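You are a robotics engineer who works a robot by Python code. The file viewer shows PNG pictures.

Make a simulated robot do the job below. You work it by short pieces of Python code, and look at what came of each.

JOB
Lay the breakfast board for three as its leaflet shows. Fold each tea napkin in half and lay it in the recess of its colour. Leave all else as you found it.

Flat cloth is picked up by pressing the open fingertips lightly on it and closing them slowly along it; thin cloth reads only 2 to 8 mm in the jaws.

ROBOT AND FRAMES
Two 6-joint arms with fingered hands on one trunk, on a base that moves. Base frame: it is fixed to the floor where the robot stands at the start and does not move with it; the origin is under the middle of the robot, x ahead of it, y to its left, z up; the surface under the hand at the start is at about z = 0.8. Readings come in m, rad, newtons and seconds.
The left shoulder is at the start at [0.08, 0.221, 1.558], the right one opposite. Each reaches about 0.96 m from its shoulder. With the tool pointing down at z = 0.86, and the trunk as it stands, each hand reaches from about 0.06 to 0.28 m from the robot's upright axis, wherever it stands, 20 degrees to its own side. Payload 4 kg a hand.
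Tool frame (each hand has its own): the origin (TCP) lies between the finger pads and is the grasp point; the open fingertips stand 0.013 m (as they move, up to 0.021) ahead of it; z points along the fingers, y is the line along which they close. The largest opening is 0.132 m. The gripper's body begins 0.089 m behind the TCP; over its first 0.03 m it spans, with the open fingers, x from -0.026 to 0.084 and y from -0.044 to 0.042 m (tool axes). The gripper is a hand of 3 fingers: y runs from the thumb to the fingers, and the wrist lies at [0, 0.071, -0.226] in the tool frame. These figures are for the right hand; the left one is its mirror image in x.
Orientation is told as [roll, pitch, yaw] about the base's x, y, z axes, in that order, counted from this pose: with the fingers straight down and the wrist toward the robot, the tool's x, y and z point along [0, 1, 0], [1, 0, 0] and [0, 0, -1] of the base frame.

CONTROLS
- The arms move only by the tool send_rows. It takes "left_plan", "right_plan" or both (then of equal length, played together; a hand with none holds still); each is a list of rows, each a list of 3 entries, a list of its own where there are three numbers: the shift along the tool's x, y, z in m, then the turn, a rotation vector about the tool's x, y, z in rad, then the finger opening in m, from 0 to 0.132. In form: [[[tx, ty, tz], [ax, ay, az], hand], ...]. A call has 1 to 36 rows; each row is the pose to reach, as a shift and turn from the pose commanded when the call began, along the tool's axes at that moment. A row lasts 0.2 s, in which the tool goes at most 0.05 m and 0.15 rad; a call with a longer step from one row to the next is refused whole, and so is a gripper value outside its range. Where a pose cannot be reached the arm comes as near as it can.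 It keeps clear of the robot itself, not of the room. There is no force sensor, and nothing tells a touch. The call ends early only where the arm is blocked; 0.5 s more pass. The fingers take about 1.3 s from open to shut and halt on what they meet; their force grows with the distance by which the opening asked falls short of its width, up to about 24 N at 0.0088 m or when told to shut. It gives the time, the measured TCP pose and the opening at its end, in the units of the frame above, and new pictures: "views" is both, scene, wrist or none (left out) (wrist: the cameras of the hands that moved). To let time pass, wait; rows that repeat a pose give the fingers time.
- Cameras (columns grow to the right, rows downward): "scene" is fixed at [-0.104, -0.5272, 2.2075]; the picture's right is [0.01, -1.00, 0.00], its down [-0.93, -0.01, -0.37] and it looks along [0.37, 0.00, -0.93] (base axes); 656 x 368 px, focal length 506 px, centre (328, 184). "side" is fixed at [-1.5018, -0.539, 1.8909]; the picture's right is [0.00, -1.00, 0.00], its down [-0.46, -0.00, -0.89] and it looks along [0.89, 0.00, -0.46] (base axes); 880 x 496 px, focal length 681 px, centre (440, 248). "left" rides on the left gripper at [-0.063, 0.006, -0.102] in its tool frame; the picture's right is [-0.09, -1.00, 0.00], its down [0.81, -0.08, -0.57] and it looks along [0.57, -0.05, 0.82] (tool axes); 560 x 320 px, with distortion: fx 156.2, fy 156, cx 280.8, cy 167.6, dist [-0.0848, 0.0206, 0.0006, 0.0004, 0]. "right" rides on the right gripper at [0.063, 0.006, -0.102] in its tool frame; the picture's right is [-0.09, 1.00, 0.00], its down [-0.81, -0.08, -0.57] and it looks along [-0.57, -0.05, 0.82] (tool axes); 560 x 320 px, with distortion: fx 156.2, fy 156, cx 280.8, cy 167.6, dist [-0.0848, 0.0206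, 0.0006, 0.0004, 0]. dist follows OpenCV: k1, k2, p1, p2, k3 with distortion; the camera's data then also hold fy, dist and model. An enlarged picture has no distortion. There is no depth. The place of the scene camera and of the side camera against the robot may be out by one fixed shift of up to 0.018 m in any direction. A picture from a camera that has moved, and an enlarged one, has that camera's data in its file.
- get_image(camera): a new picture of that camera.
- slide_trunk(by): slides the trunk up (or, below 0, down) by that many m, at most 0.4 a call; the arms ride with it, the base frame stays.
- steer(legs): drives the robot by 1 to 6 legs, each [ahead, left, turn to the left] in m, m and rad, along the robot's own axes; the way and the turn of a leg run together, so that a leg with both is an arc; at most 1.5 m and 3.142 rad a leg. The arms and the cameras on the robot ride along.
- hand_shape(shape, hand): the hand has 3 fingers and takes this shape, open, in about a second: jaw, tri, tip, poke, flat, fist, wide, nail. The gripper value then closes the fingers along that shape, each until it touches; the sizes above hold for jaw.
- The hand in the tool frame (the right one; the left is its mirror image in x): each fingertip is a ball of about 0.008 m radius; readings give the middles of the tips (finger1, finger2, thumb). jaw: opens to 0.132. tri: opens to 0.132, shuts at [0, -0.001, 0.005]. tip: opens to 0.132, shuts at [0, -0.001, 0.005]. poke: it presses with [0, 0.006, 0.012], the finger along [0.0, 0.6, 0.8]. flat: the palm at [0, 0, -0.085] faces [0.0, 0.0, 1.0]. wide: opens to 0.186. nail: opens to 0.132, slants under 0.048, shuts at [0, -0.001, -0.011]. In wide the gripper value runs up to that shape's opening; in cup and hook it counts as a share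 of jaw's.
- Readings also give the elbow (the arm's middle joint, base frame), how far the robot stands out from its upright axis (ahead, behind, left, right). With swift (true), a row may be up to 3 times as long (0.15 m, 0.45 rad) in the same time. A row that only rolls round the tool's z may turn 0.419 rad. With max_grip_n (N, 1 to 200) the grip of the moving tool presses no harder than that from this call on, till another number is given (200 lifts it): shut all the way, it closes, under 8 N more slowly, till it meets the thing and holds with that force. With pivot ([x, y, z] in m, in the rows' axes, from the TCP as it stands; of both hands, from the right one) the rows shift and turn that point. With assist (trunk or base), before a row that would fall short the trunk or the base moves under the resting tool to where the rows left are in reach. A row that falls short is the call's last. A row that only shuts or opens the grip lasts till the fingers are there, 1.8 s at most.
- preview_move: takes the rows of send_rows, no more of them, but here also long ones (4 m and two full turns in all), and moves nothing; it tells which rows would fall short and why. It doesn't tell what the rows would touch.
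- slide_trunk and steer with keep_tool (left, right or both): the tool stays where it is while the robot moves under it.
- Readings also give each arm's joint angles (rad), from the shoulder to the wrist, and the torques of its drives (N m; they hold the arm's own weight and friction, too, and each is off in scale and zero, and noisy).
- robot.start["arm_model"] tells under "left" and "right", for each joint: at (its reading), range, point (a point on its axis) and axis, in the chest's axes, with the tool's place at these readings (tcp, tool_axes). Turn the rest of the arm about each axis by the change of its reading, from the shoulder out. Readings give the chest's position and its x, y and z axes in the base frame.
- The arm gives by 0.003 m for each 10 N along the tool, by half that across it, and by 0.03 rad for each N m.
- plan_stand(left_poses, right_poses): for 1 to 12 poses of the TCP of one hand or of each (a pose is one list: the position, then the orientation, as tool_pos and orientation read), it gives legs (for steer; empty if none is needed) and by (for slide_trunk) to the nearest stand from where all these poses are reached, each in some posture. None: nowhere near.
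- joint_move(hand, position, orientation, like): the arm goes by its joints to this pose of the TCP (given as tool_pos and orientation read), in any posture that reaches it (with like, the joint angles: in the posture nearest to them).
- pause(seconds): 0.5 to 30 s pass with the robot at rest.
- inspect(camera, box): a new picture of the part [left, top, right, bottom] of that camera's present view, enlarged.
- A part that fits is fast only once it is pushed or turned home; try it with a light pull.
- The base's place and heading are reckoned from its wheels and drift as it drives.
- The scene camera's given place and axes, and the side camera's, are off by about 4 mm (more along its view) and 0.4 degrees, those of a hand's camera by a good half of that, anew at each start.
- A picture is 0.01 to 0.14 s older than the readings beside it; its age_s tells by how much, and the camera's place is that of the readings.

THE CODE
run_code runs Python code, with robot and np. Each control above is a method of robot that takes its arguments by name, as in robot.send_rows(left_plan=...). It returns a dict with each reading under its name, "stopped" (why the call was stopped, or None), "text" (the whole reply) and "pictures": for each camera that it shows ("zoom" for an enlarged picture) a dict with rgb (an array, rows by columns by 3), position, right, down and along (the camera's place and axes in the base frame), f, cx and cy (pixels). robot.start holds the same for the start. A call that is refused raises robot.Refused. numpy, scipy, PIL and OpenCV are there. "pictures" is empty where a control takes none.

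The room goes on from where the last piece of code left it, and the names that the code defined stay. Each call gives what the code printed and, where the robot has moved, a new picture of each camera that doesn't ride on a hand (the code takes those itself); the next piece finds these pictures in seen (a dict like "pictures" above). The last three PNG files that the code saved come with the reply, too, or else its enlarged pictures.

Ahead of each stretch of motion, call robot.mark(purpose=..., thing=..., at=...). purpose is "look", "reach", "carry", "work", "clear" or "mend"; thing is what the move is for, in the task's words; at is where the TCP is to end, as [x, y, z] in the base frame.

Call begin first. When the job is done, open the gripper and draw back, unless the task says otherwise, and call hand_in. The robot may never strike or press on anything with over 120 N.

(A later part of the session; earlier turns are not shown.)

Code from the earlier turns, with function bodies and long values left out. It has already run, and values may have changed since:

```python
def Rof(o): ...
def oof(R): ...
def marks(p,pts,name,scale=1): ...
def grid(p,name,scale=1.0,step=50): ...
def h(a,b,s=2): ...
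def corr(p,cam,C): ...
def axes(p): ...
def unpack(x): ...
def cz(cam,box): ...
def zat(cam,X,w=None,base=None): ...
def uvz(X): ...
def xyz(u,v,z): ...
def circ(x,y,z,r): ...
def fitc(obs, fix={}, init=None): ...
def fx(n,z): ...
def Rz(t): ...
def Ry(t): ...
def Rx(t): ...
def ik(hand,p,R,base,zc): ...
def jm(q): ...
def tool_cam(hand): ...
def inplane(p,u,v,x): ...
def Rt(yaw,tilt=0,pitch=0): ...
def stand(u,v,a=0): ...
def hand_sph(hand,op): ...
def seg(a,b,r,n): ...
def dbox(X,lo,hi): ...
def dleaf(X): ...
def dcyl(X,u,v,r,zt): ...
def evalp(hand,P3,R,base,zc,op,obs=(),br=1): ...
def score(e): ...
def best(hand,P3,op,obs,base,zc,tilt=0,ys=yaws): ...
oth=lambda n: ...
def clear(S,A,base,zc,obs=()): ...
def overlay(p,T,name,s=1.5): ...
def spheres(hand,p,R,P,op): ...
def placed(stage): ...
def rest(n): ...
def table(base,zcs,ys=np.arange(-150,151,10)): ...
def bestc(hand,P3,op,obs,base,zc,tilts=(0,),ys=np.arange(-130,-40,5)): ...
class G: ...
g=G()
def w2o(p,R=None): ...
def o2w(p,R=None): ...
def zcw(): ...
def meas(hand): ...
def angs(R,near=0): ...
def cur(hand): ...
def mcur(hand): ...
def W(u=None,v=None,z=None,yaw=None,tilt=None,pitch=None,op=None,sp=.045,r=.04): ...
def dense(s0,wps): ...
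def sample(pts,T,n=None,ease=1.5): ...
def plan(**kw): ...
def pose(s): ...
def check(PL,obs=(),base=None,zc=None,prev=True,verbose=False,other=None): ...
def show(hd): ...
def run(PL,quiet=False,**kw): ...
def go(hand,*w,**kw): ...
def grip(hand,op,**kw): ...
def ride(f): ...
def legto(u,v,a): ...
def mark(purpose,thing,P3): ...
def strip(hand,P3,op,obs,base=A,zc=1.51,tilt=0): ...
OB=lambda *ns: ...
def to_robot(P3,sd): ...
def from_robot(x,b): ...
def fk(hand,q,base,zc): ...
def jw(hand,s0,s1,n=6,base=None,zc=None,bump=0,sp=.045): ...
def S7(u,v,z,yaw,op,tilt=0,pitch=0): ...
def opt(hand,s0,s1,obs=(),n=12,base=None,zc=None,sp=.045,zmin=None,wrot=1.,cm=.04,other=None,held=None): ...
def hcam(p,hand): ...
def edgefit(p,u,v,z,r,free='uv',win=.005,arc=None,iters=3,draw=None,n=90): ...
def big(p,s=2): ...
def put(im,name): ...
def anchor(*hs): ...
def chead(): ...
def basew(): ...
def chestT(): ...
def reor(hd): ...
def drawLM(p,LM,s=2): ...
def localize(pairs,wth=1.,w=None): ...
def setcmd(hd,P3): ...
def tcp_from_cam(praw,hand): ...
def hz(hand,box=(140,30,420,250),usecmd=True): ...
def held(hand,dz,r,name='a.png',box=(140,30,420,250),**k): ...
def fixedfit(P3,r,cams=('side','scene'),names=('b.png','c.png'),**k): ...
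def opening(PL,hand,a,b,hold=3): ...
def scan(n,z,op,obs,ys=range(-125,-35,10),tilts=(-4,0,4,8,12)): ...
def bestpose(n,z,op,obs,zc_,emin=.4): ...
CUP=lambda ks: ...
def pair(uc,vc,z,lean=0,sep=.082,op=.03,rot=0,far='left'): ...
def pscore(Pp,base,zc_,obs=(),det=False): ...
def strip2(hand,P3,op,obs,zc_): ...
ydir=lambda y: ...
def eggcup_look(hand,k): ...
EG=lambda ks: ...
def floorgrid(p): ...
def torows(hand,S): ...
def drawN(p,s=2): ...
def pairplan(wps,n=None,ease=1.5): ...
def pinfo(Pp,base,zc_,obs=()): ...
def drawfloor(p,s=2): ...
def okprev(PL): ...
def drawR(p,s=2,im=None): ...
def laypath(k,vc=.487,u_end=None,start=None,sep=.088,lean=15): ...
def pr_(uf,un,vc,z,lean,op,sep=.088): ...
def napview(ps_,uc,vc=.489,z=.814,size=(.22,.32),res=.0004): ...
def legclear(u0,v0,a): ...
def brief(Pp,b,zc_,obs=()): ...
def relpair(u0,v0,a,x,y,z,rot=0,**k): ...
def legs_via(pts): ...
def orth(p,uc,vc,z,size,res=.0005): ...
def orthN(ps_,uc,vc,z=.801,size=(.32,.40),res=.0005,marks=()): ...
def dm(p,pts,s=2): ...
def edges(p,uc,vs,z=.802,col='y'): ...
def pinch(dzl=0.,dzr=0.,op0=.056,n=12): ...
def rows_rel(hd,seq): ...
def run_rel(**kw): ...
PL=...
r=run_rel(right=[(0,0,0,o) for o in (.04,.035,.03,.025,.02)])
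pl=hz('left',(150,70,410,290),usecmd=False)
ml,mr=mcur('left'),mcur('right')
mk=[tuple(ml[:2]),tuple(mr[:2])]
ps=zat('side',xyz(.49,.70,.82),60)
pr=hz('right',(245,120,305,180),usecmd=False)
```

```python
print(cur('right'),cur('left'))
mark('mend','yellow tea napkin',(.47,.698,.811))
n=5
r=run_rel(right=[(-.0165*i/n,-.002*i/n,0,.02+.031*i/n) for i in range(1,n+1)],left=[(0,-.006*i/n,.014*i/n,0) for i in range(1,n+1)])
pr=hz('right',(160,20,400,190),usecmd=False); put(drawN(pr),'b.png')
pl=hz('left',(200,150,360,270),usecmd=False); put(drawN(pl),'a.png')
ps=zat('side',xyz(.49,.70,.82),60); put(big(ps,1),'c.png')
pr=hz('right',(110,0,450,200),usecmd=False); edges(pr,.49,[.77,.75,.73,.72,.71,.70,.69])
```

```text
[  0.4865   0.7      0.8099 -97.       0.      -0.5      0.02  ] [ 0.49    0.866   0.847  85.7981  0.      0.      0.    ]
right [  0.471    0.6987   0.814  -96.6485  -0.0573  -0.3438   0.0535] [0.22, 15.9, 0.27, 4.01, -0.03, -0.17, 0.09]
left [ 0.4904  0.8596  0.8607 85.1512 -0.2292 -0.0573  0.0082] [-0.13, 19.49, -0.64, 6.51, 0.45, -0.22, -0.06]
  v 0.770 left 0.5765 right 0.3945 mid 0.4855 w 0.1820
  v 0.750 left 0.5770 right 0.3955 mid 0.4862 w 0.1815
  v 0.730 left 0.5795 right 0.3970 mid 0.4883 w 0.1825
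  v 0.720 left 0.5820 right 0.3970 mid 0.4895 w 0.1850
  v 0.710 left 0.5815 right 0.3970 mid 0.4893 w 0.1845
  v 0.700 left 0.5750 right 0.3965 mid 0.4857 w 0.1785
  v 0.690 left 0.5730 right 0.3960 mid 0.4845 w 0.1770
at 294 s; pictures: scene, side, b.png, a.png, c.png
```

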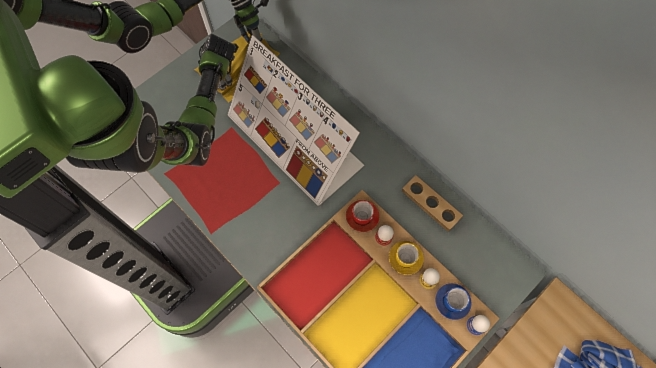

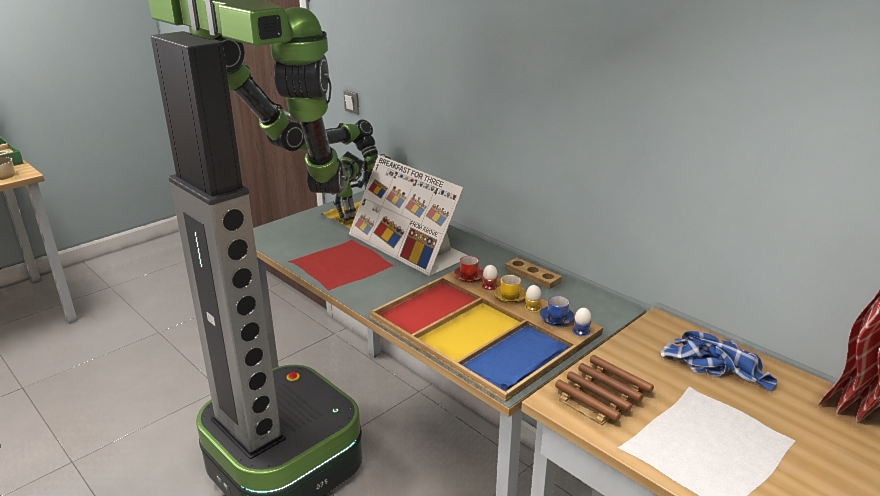

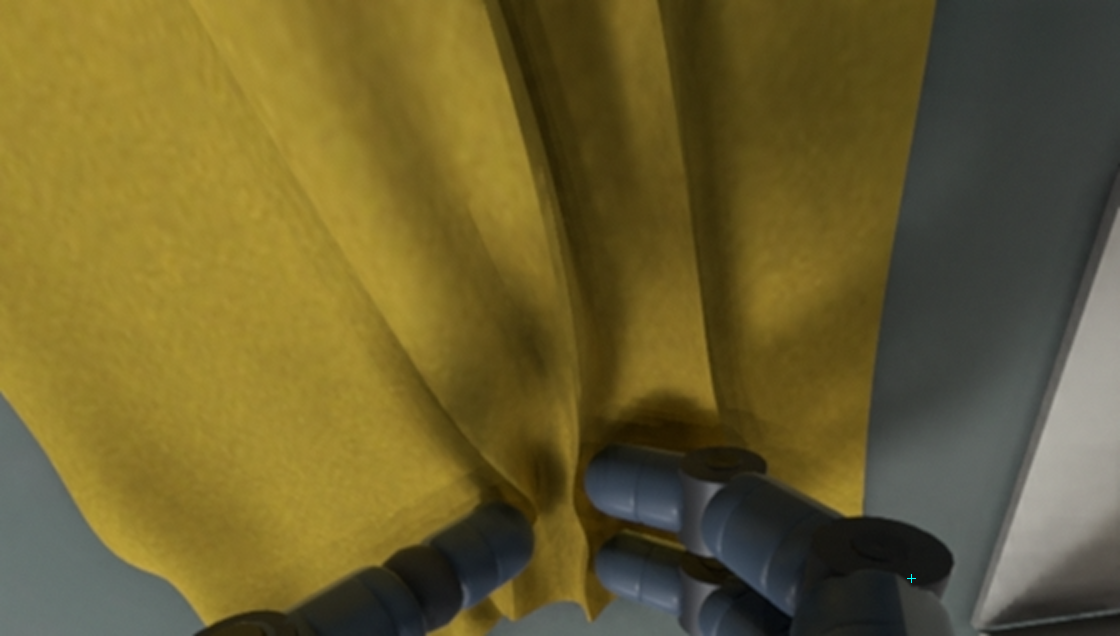

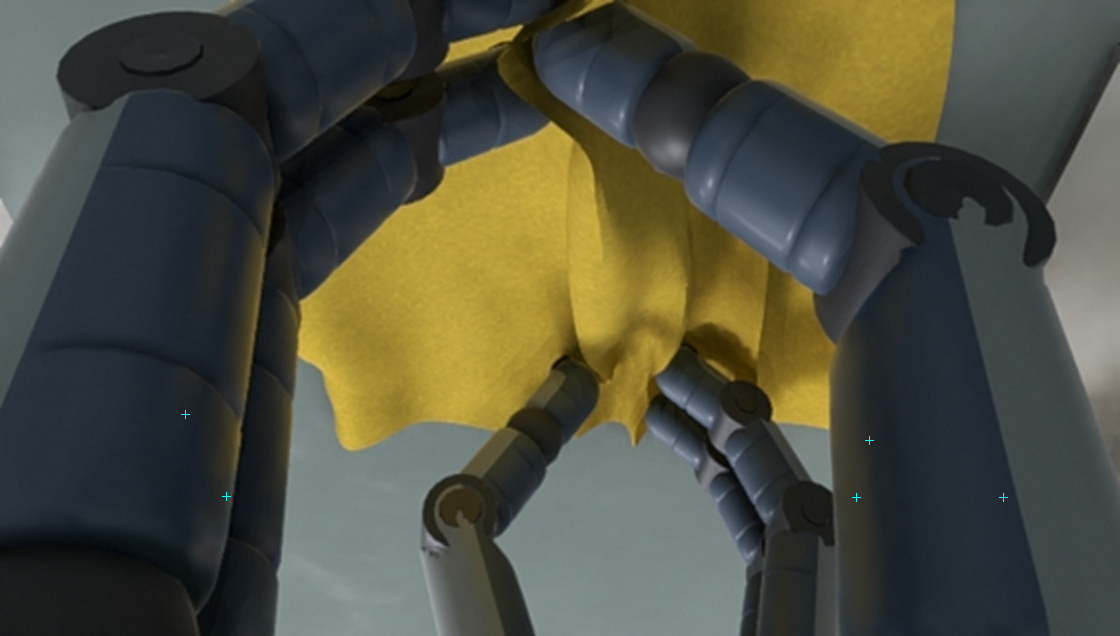

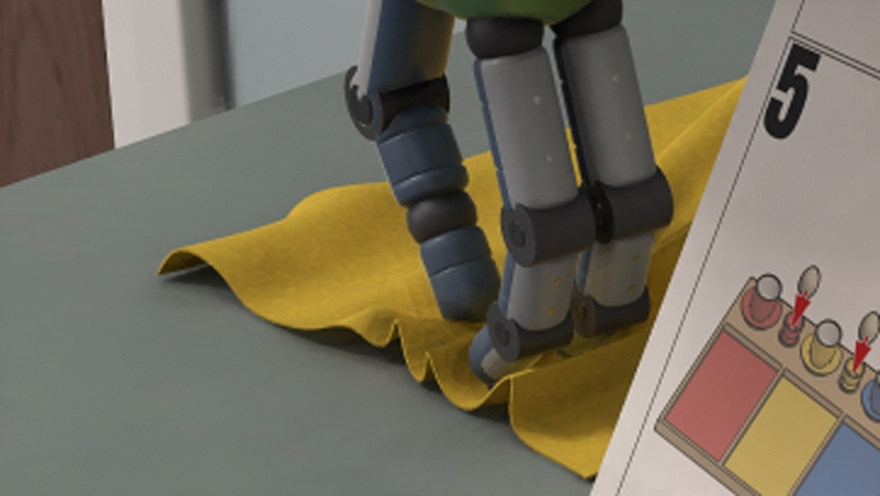

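```python
print(r['text'])
q=robot.get_image(camera='right'); print(q['text']); print([k for k in q])
pr=hz('right',(110,20,450,220),usecmd=False); put(drawN(pr),'b.png')
```

```text
time: 289.9
left_tool_pos: [0.9659, -0.2759, 0.8607]
left_orientation: [-0.004, -0.001, 0.697]
left_opening: 0.0082
left_shape: jaw
left_fingertips: [[-0.0124, 0.0061, 0.0021], [0.0117, 0.0086, 0.0034], [-0.0003, -0.0037, -0.0007]]
left_joint angles: [0.065, 0.497, 0.0, 0.979, 0.689, -1.588, 1.395]
left_joint torques: [-0.13, 19.49, -0.64, 6.51, 0.45, -0.22, -0.06]
left_elbow: [0.7681, -0.0065, 1.1583]
right_tool_pos: [0.8388, -0.1754, 0.814]
right_orientation: [-0.001, -0.006, -2.476]
right_opening: 0.0535
right_shape: jaw
right_fingertips: [[0.0118, 0.0314, 0.0042], [-0.0131, 0.0347, 0.0038], [0.0003, -0.0346, 0.0032]]
right_joint angles: [-0.703, 0.328, 0.0, 1.105, 0.559, -0.965, 2.175]
right_joint torques: [0.22, 15.9, 0.27, 4.01, -0.03, -0.17, 0.09]
right_elbow: [0.4486, -0.1906, 1.1267]
left joints allow a turn about the tool's z of: [1.222, -1.396]
right joints allow a turn about the tool's z of: [0.524, -1.222]
trunk travel left (down, up): [-0.721, 0.119]
robot x, y, heading: [0.3922, 0.0344, -0.794]
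stands out: [0.715, 0.29, 0.314, 0.321]
chest position: [0.3971, 0.0366, 1.4688]
chest axes: [[0.7021, -0.712, -0.0022], [0.712, 0.7021, -0.0008], [0.0021, -0.001, 1.0]]
taken
['stopped', 'text', 'taken', 'pictures']
at 294 s; pictures: b.png
```

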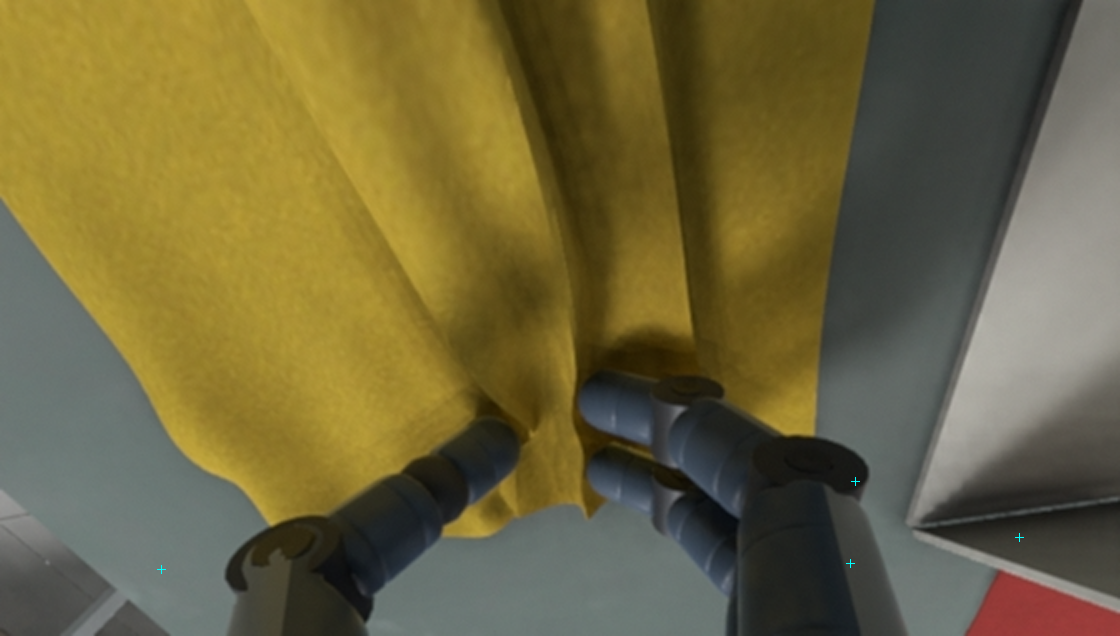

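```python
r=robot.pause(seconds=.5); g.st=r; print(r['text'])
print(mcur('right'),cur('right'))
pr=hz('right',(200,70,360,190),usecmd=False); put(drawN(pr),'b.png')
pl=hz('left',(220,170,340,260),usecmd=False); put(drawN(pl),'a.png')
```

```text
time: 294.6
left_tool_pos: [0.9658, -0.2761, 0.8609]
left_orientation: [-0.004, -0.001, 0.697]
left_opening: 0.0082
left_shape: jaw
left_fingertips: [[-0.0124, 0.0061, 0.0021], [0.0117, 0.0086, 0.0034], [-0.0003, -0.0037, -0.0007]]
left_joint angles: [0.065, 0.497, 0.0, 0.979, 0.689, -1.588, 1.395]
left_joint torques: [-0.1, 19.09, -0.38, 6.7, 0.43, -0.16, -0.07]
left_elbow: [0.7698, -0.0058, 1.1566]
right_tool_pos: [0.8366, -0.175, 0.8141]
right_orientation: [-0.001, -0.009, -2.476]
right_opening: 0.0226
right_shape: jaw
right_fingertips: [[0.0126, 0.0151, 0.0045], [-0.012, 0.0165, 0.0033], [0.0, -0.0194, 0.0026]]
right_joint angles: [-0.703, 0.33, 0.0, 1.105, 0.555, -0.97, 2.178]
right_joint torques: [-0.42, 17.04, 0.62, 4.42, 0.1, 0.33, 0.02]
right_elbow: [0.448, -0.1885, 1.125]
trunk travel left (down, up): [-0.721, 0.119]
robot x, y, heading: [0.3921, 0.0343, -0.794]
stands out: [0.715, 0.29, 0.314, 0.321]
chest position: [0.3968, 0.0364, 1.4688]
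chest axes: [[0.7021, -0.7121, -0.0021], [0.7121, 0.7021, -0.0005], [0.0019, -0.0011, 1.0]]
[  0.4697   0.6969   0.8141 -96.6486  -0.0573  -0.5157   0.0226] [  0.47     0.698    0.8099 -97.       0.      -0.5      0.051 ]
at 295 s; pictures: scene, side, b.png, a.png
```

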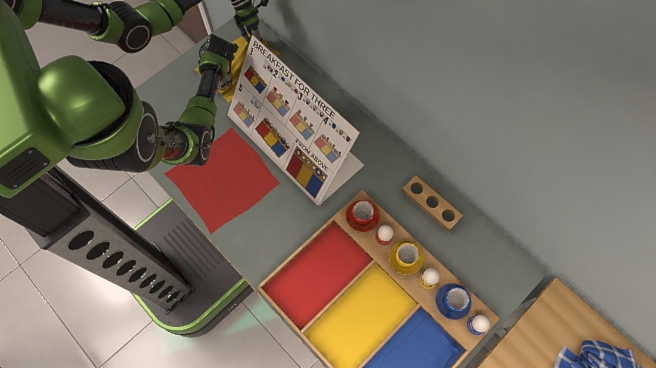

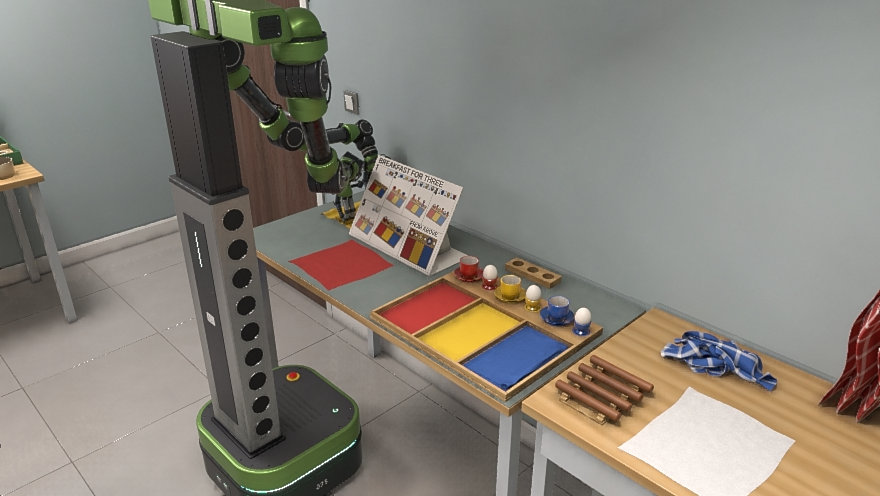

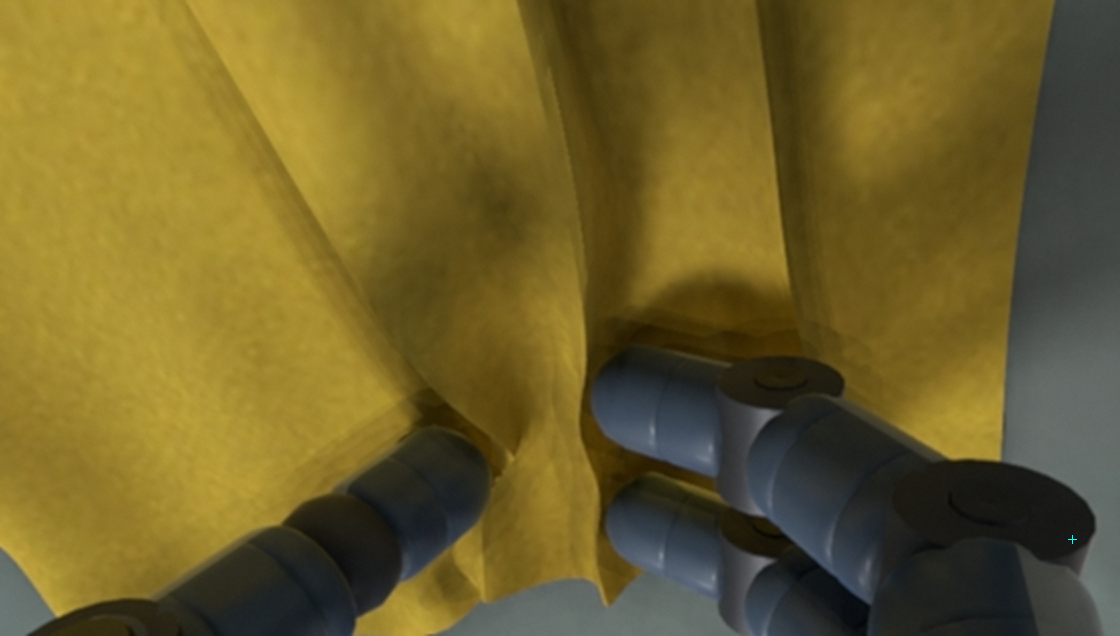

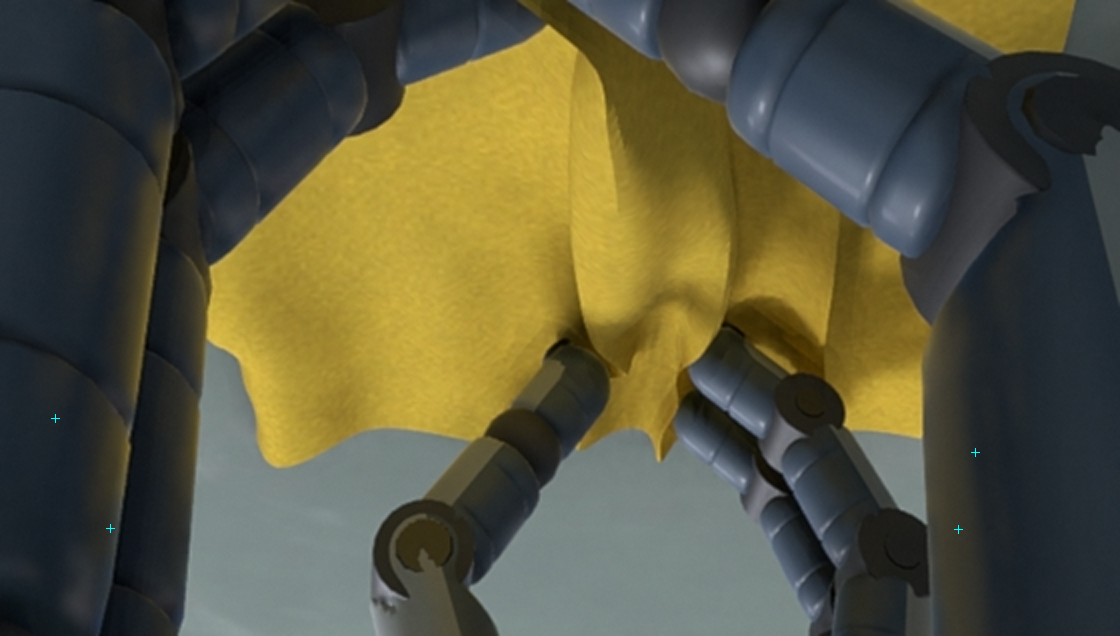

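```python
mark('work','yellow tea napkin',(.47,.698,.811))
r=run_rel(right=[(0,0,0,o) for o in (.017,.012,.006,0)])
print(r['right_fingertips'])
pr=hz('right',(200,70,360,190),usecmd=False); put(drawN(pr),'b.png')
pl=hz('left',(220,170,340,260),usecmd=False); put(drawN(pl),'a.png')
ps=zat('side',xyz(.48,.70,.82),60); put(big(ps,1),'c.png')
```

```text
right [  0.468    0.6992   0.8127 -96.6488  -0.0573  -0.6303   0.01  ] [-1.08, 18.83, 0.44, 5.29, 0.73, 0.19, 0.32]
[[0.0123, 0.0044, 0.002], [-0.0124, 0.0066, 0.0026], [-0.0002, -0.0048, -0.0016]]
at 297 s; pictures: scene, side, b.png, a.png, c.png
```

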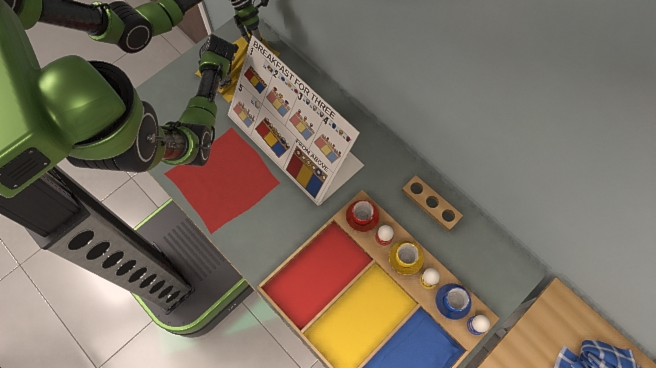

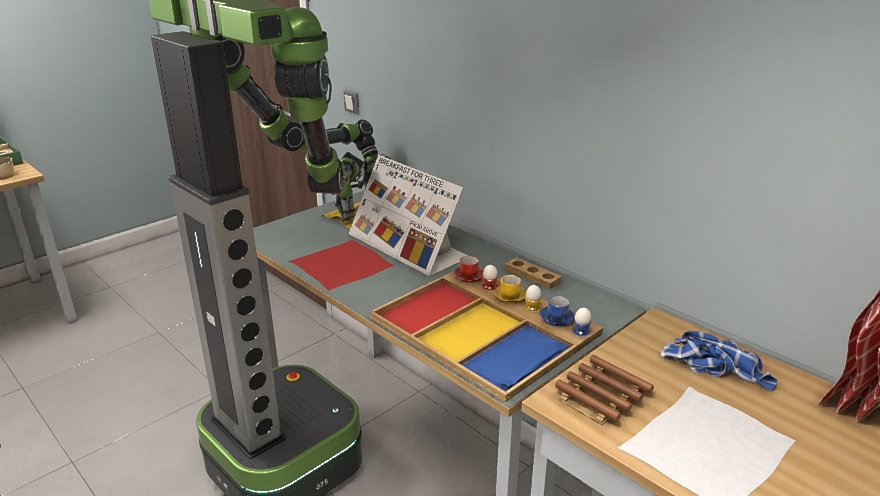

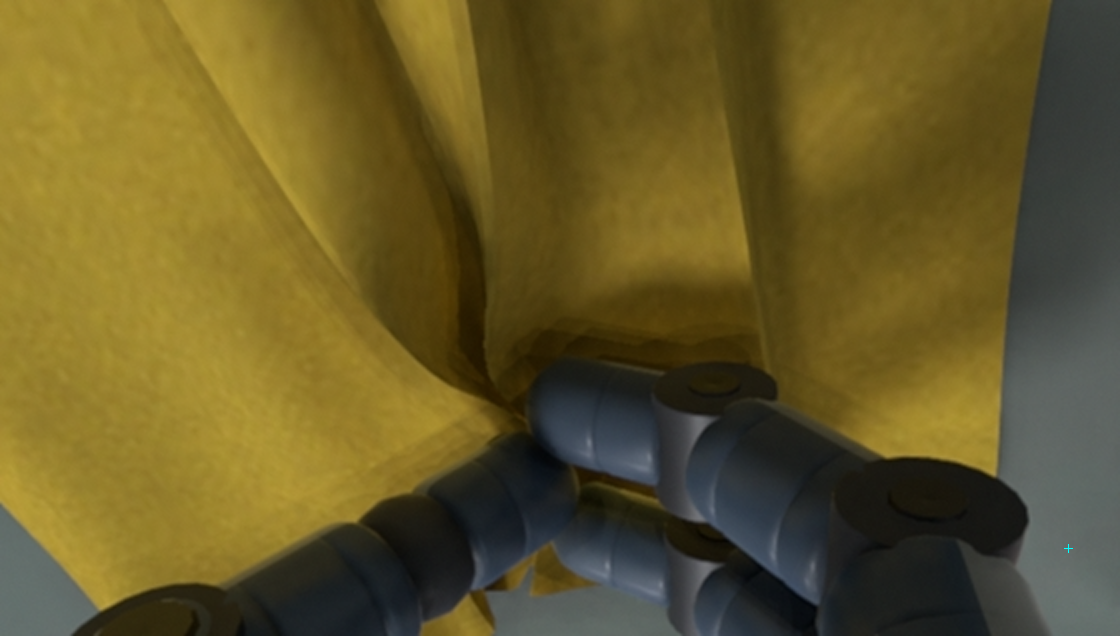

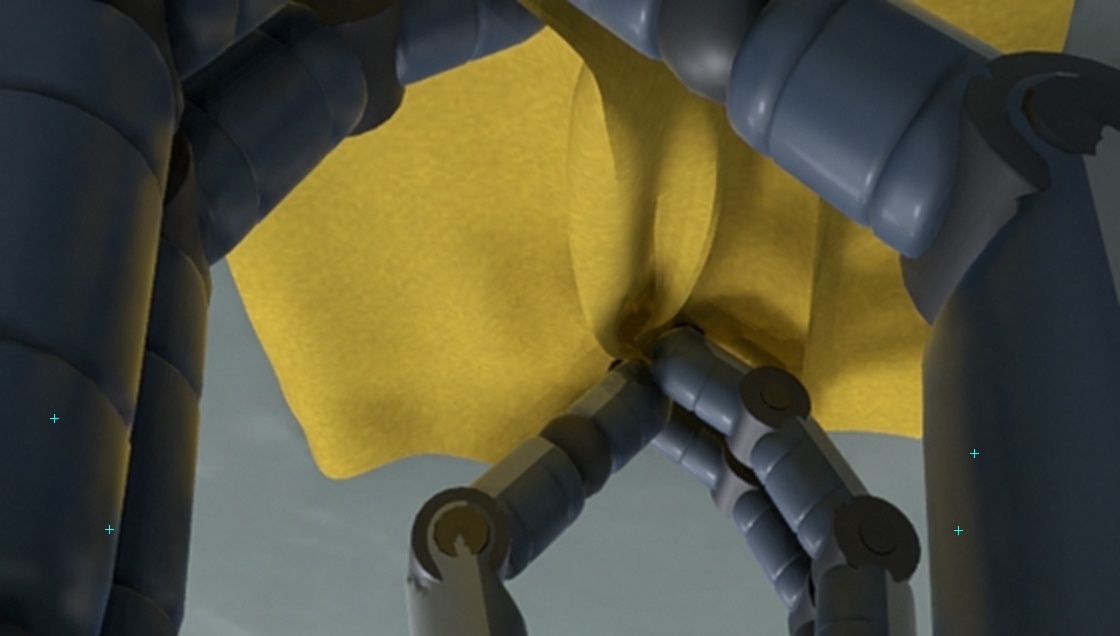

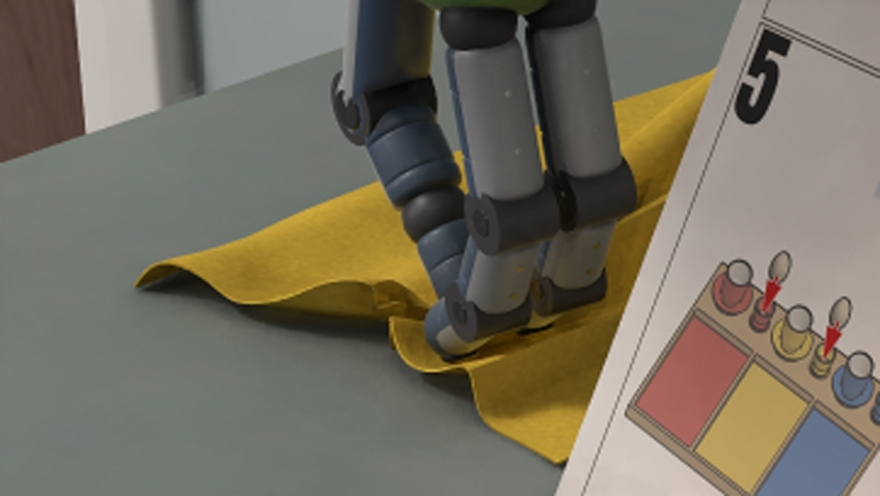

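```python
n=4
r=run_rel(right=[(.004*i/n,.002*i/n,.034*(i/n)**1.4,0) for i in range(1,n+1)],left=[(-.006*i/n,0,.022*(i/n)**1.4,0) for i in range(1,n+1)])
print(r['right_fingertips'])
pr=hz('right',(160,20,400,190),usecmd=False); put(drawN(pr),'b.png')
pl=hz('left',(200,150,360,270),usecmd=False); put(drawN(pl),'a.png')
ps=zat('side',xyz(.48,.70,.83),60); put(big(ps,1),'c.png')
```

```text
right [  0.4715   0.7005   0.8454 -96.7632  -0.0573  -0.5157   0.005 ] [-0.34, 21.98, 0.85, 6.67, 0.32, 0.17, 0.2]
left [ 0.4837  0.8597  0.8831 85.1513 -0.1146 -0.0573  0.0082] [-0.33, 19.37, -0.49, 6.77, 0.5, -0.16, -0.03]
[[0.0119, 0.0017, 0.0019], [-0.0122, 0.0034, 0.0035], [0.0007, -0.0037, -0.0018]]
at 299 s; pictures: scene, side, b.png, a.png, c.png
```

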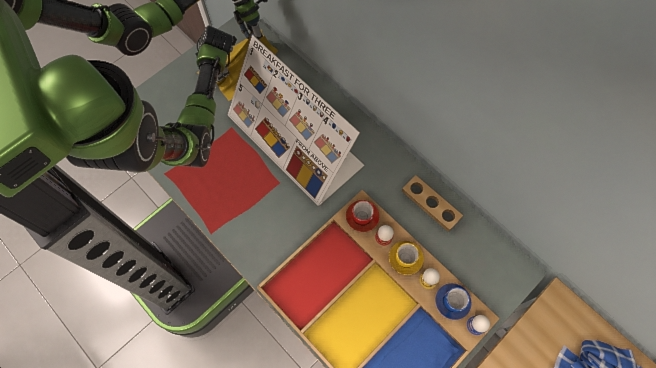

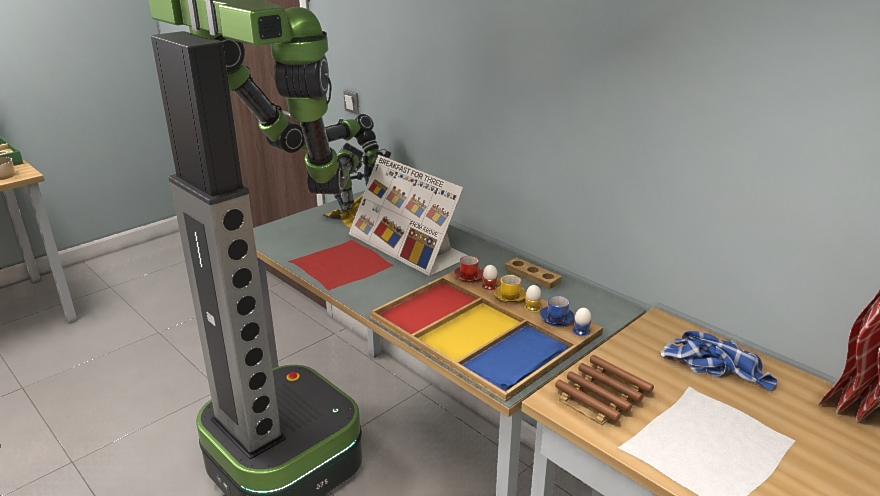

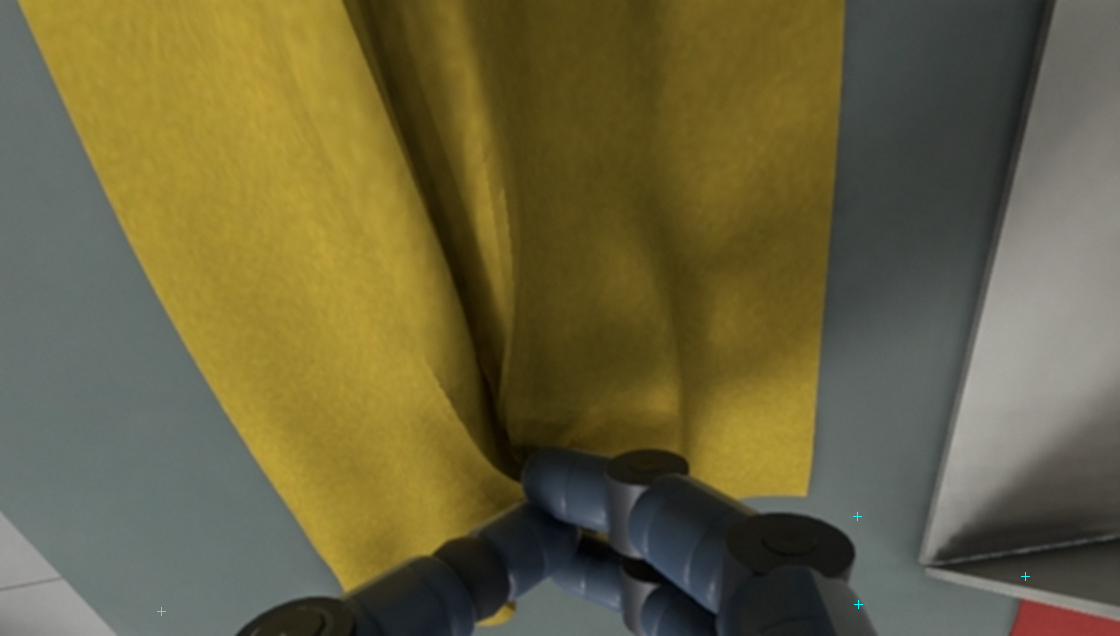

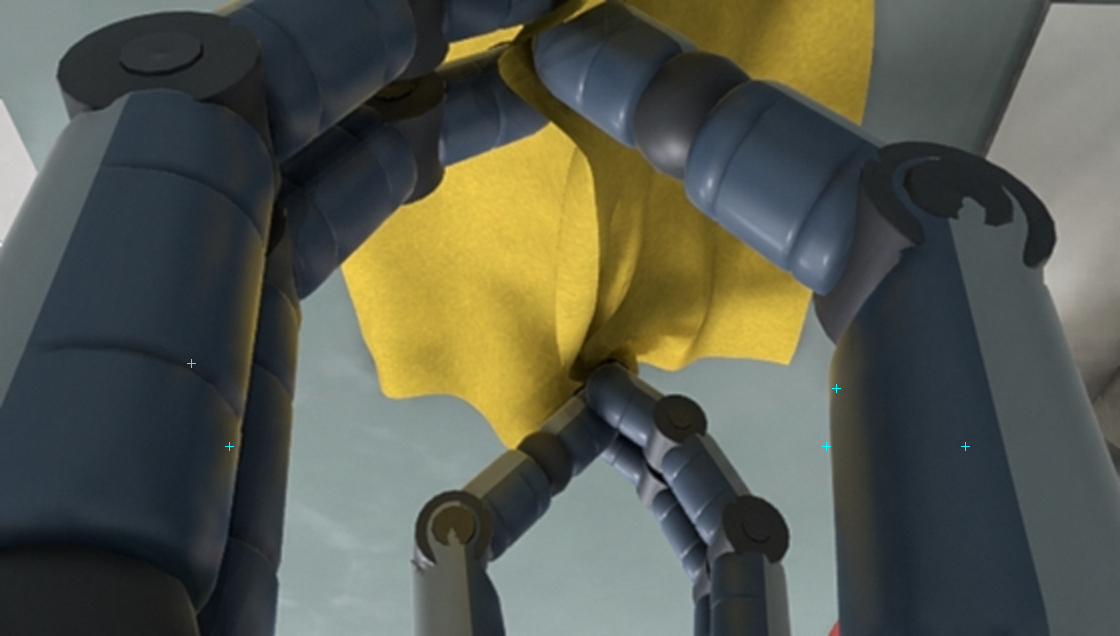

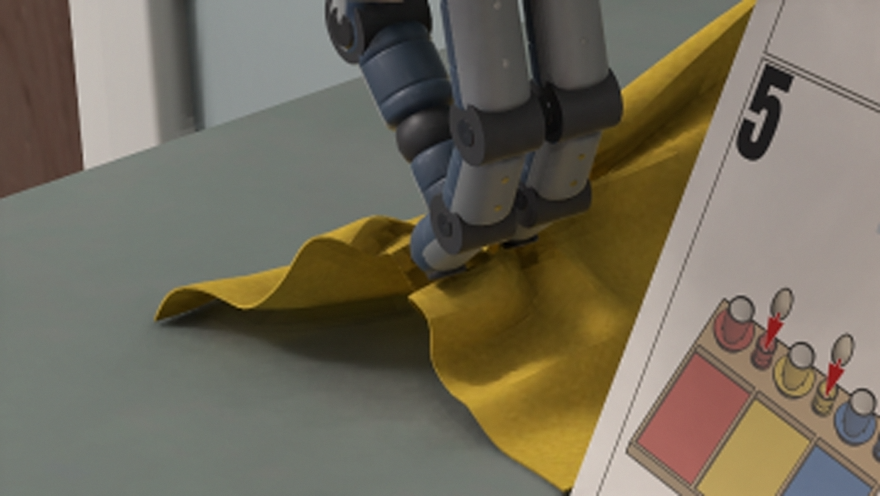

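```python
print(cur('left'),cur('right'))
def P2(ul,vl,zl,ur,vr,zr,yl,yr): return {'left':S7(ul,vl,zl,yl,0),'right':S7(ur,vr,zr,yr,0)}
PL=pairplan([(P2(.481,.862,.92,.468,.698,.905,89,-91),dict(sp=.015,r=.02)),(pair(.469,.779,.968,sep=.084,rot=4.5,op=0),dict(sp=.018))])
assert okprev(PL)
mark('work','yellow tea napkin',(.476,.863,.968))
r=run(PL)
pr=hz('right',(140,20,420,220),usecmd=False); put(drawN(pr),'b.png')
pl=hz('left',(170,70,390,270),usecmd=False); put(drawN(pl),'a.png')
ps=zat('side',xyz(.47,.74,.90),130); put(big(ps,2),'c.png')
```

```text
[ 0.484   0.86    0.883  85.7981  0.      0.      0.    ] [  0.474    0.7      0.8439 -97.       0.      -0.5      0.    ]
left 10 rows {'wall': (22, 7), 'leaf': (97, 9), 'table': (140, 1), 'col': (163, 10), 'obj': (598, 1)} jm [1.81 1.61 1.05 2.15 0.27 1.24] |q6|min 1.64 dq 0.04
right 10 rows {'wall': (186, 1), 'leaf': (35, 1), 'table': (110, 1), 'col': (82, 3), 'obj': (396, 7)} jm [1.17 1.45 1.   2.29 0.53 0.76] |q6|min 1.07 dq 0.05
arm-arm 16 mm row 10
preview: every row is in reach
left meas [ 0.4754  0.8628  0.9647 94.0894  0.0573  0.1719  0.0082] err [-0.0002  0.0001 -0.0033 -0.4106  0.0573  0.1719] 
   tips [[-0.0124, 0.0061, 0.0021], [0.0117, 0.0086, 0.0034], [-0.0003, -0.0037, -0.0007]] q [0.04, 0.456, 0.0, 1.358, 0.712, -1.733, 1.756] zc 1.4681
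right meas [  0.4608   0.6961   0.9695 -85.6473   0.       0.1146   0.0009] err [-0.0016  0.0008  0.0015 -0.1473  0.      0.1146] 
   tips [[0.012, 0.0008, 0.0023], [-0.0114, 0.0012, 0.0027], [-0.0002, -0.0029, -0.001]] q [-0.674, 0.321, 0.0, 1.571, 0.565, -1.466, 2.227] zc 1.4681
at 304 s; pictures: scene, side, b.png, a.png, c.png
```

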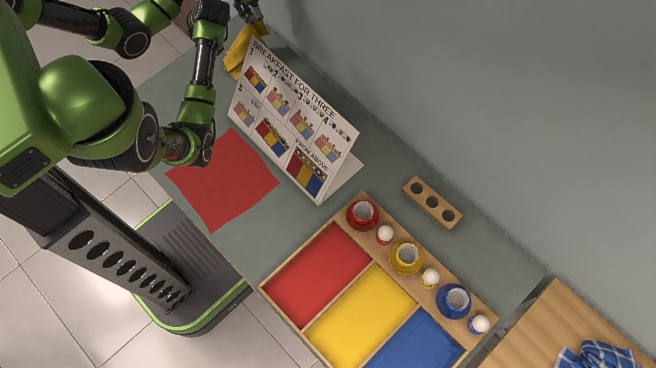

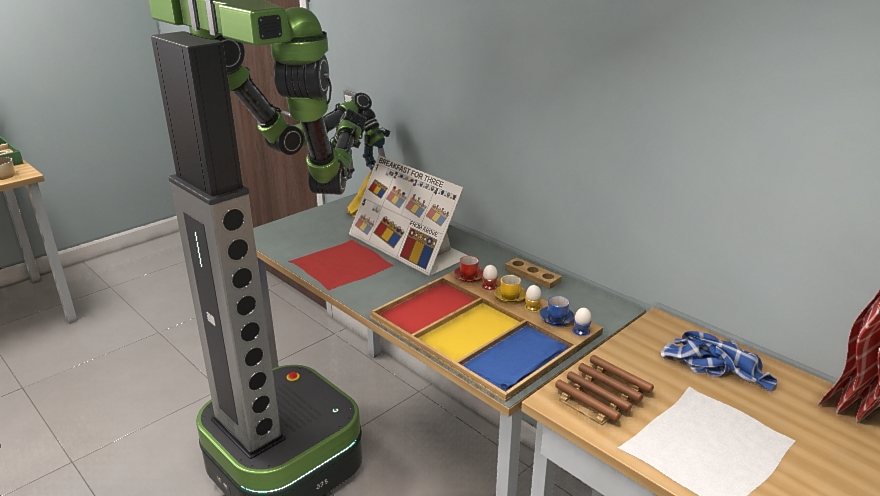

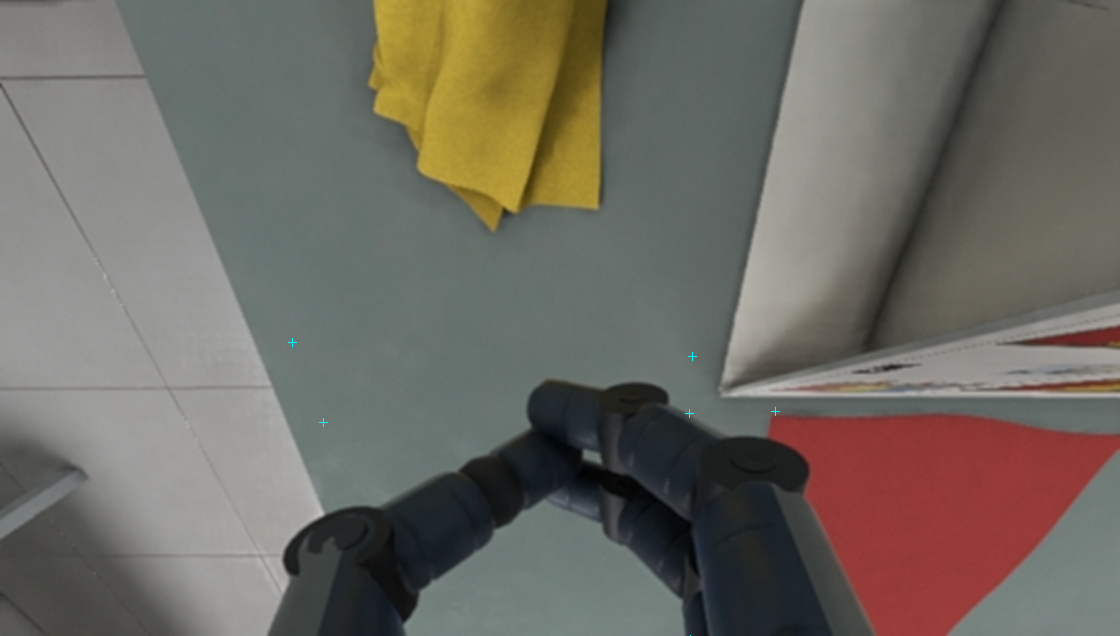

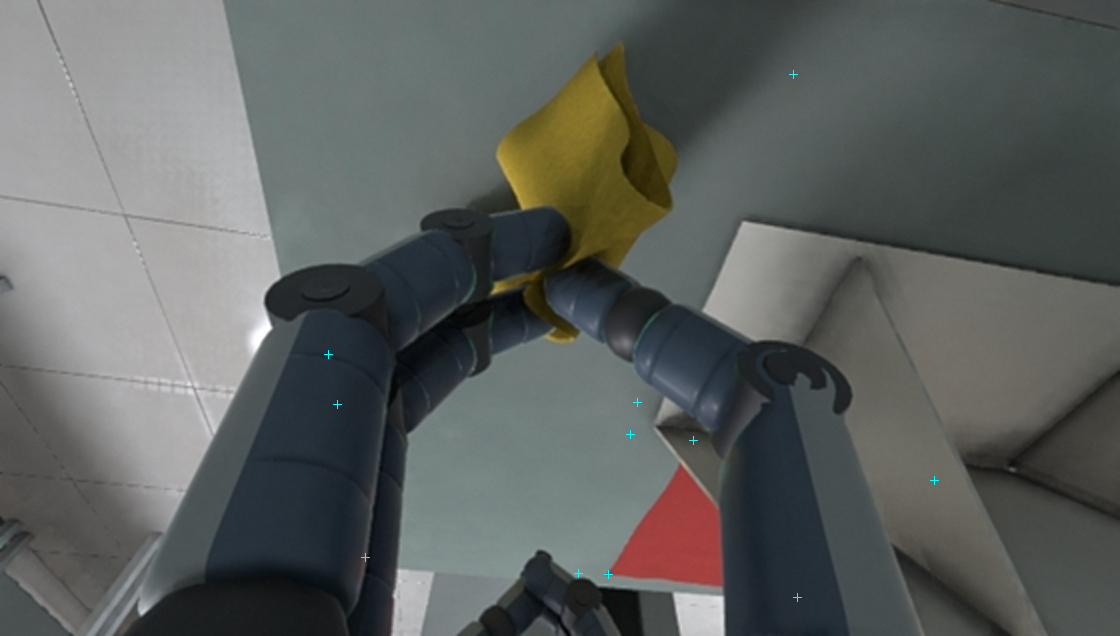

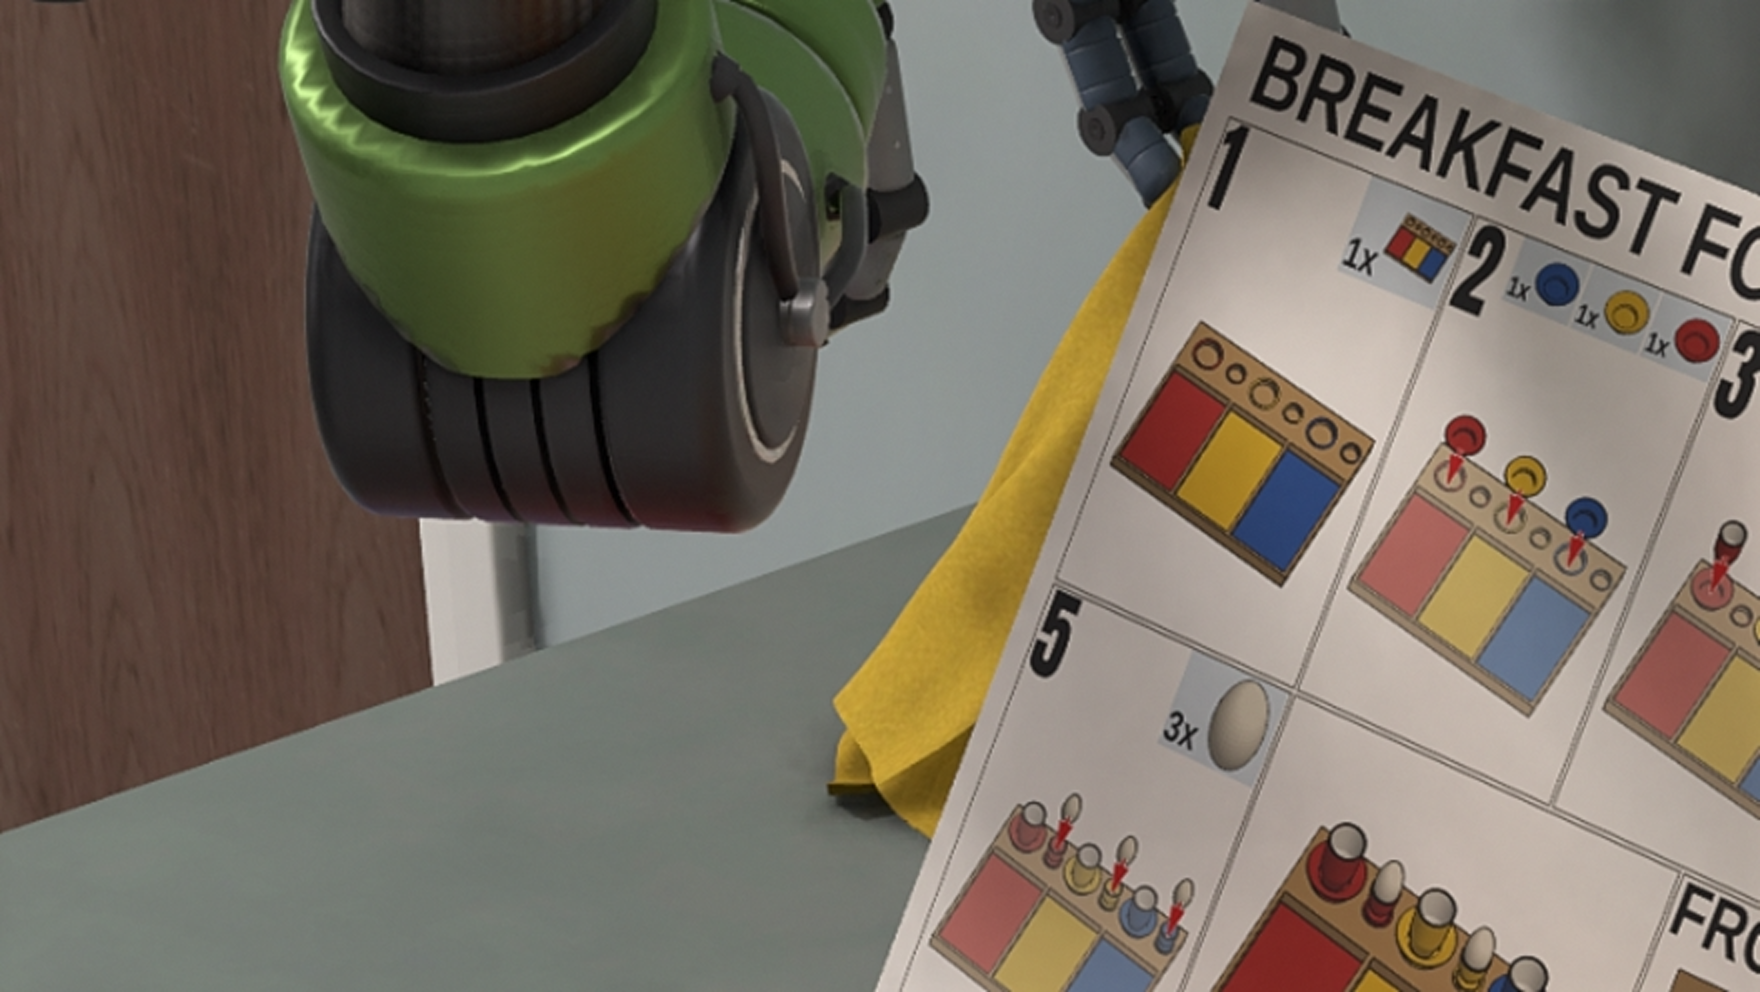

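```python
pr=hz('right',(215,0,325,95),usecmd=False); put(big(pr,2),'a.png')
ps=zat('side',xyz(.47,.78,.85),70); put(big(ps,1),'b.png')
psc=zat('scene',xyz(.47,.8,.86),110); put(big(psc,2),'c.png')
```

```text
at 307 s; pictures: a.png, b.png, c.png
```

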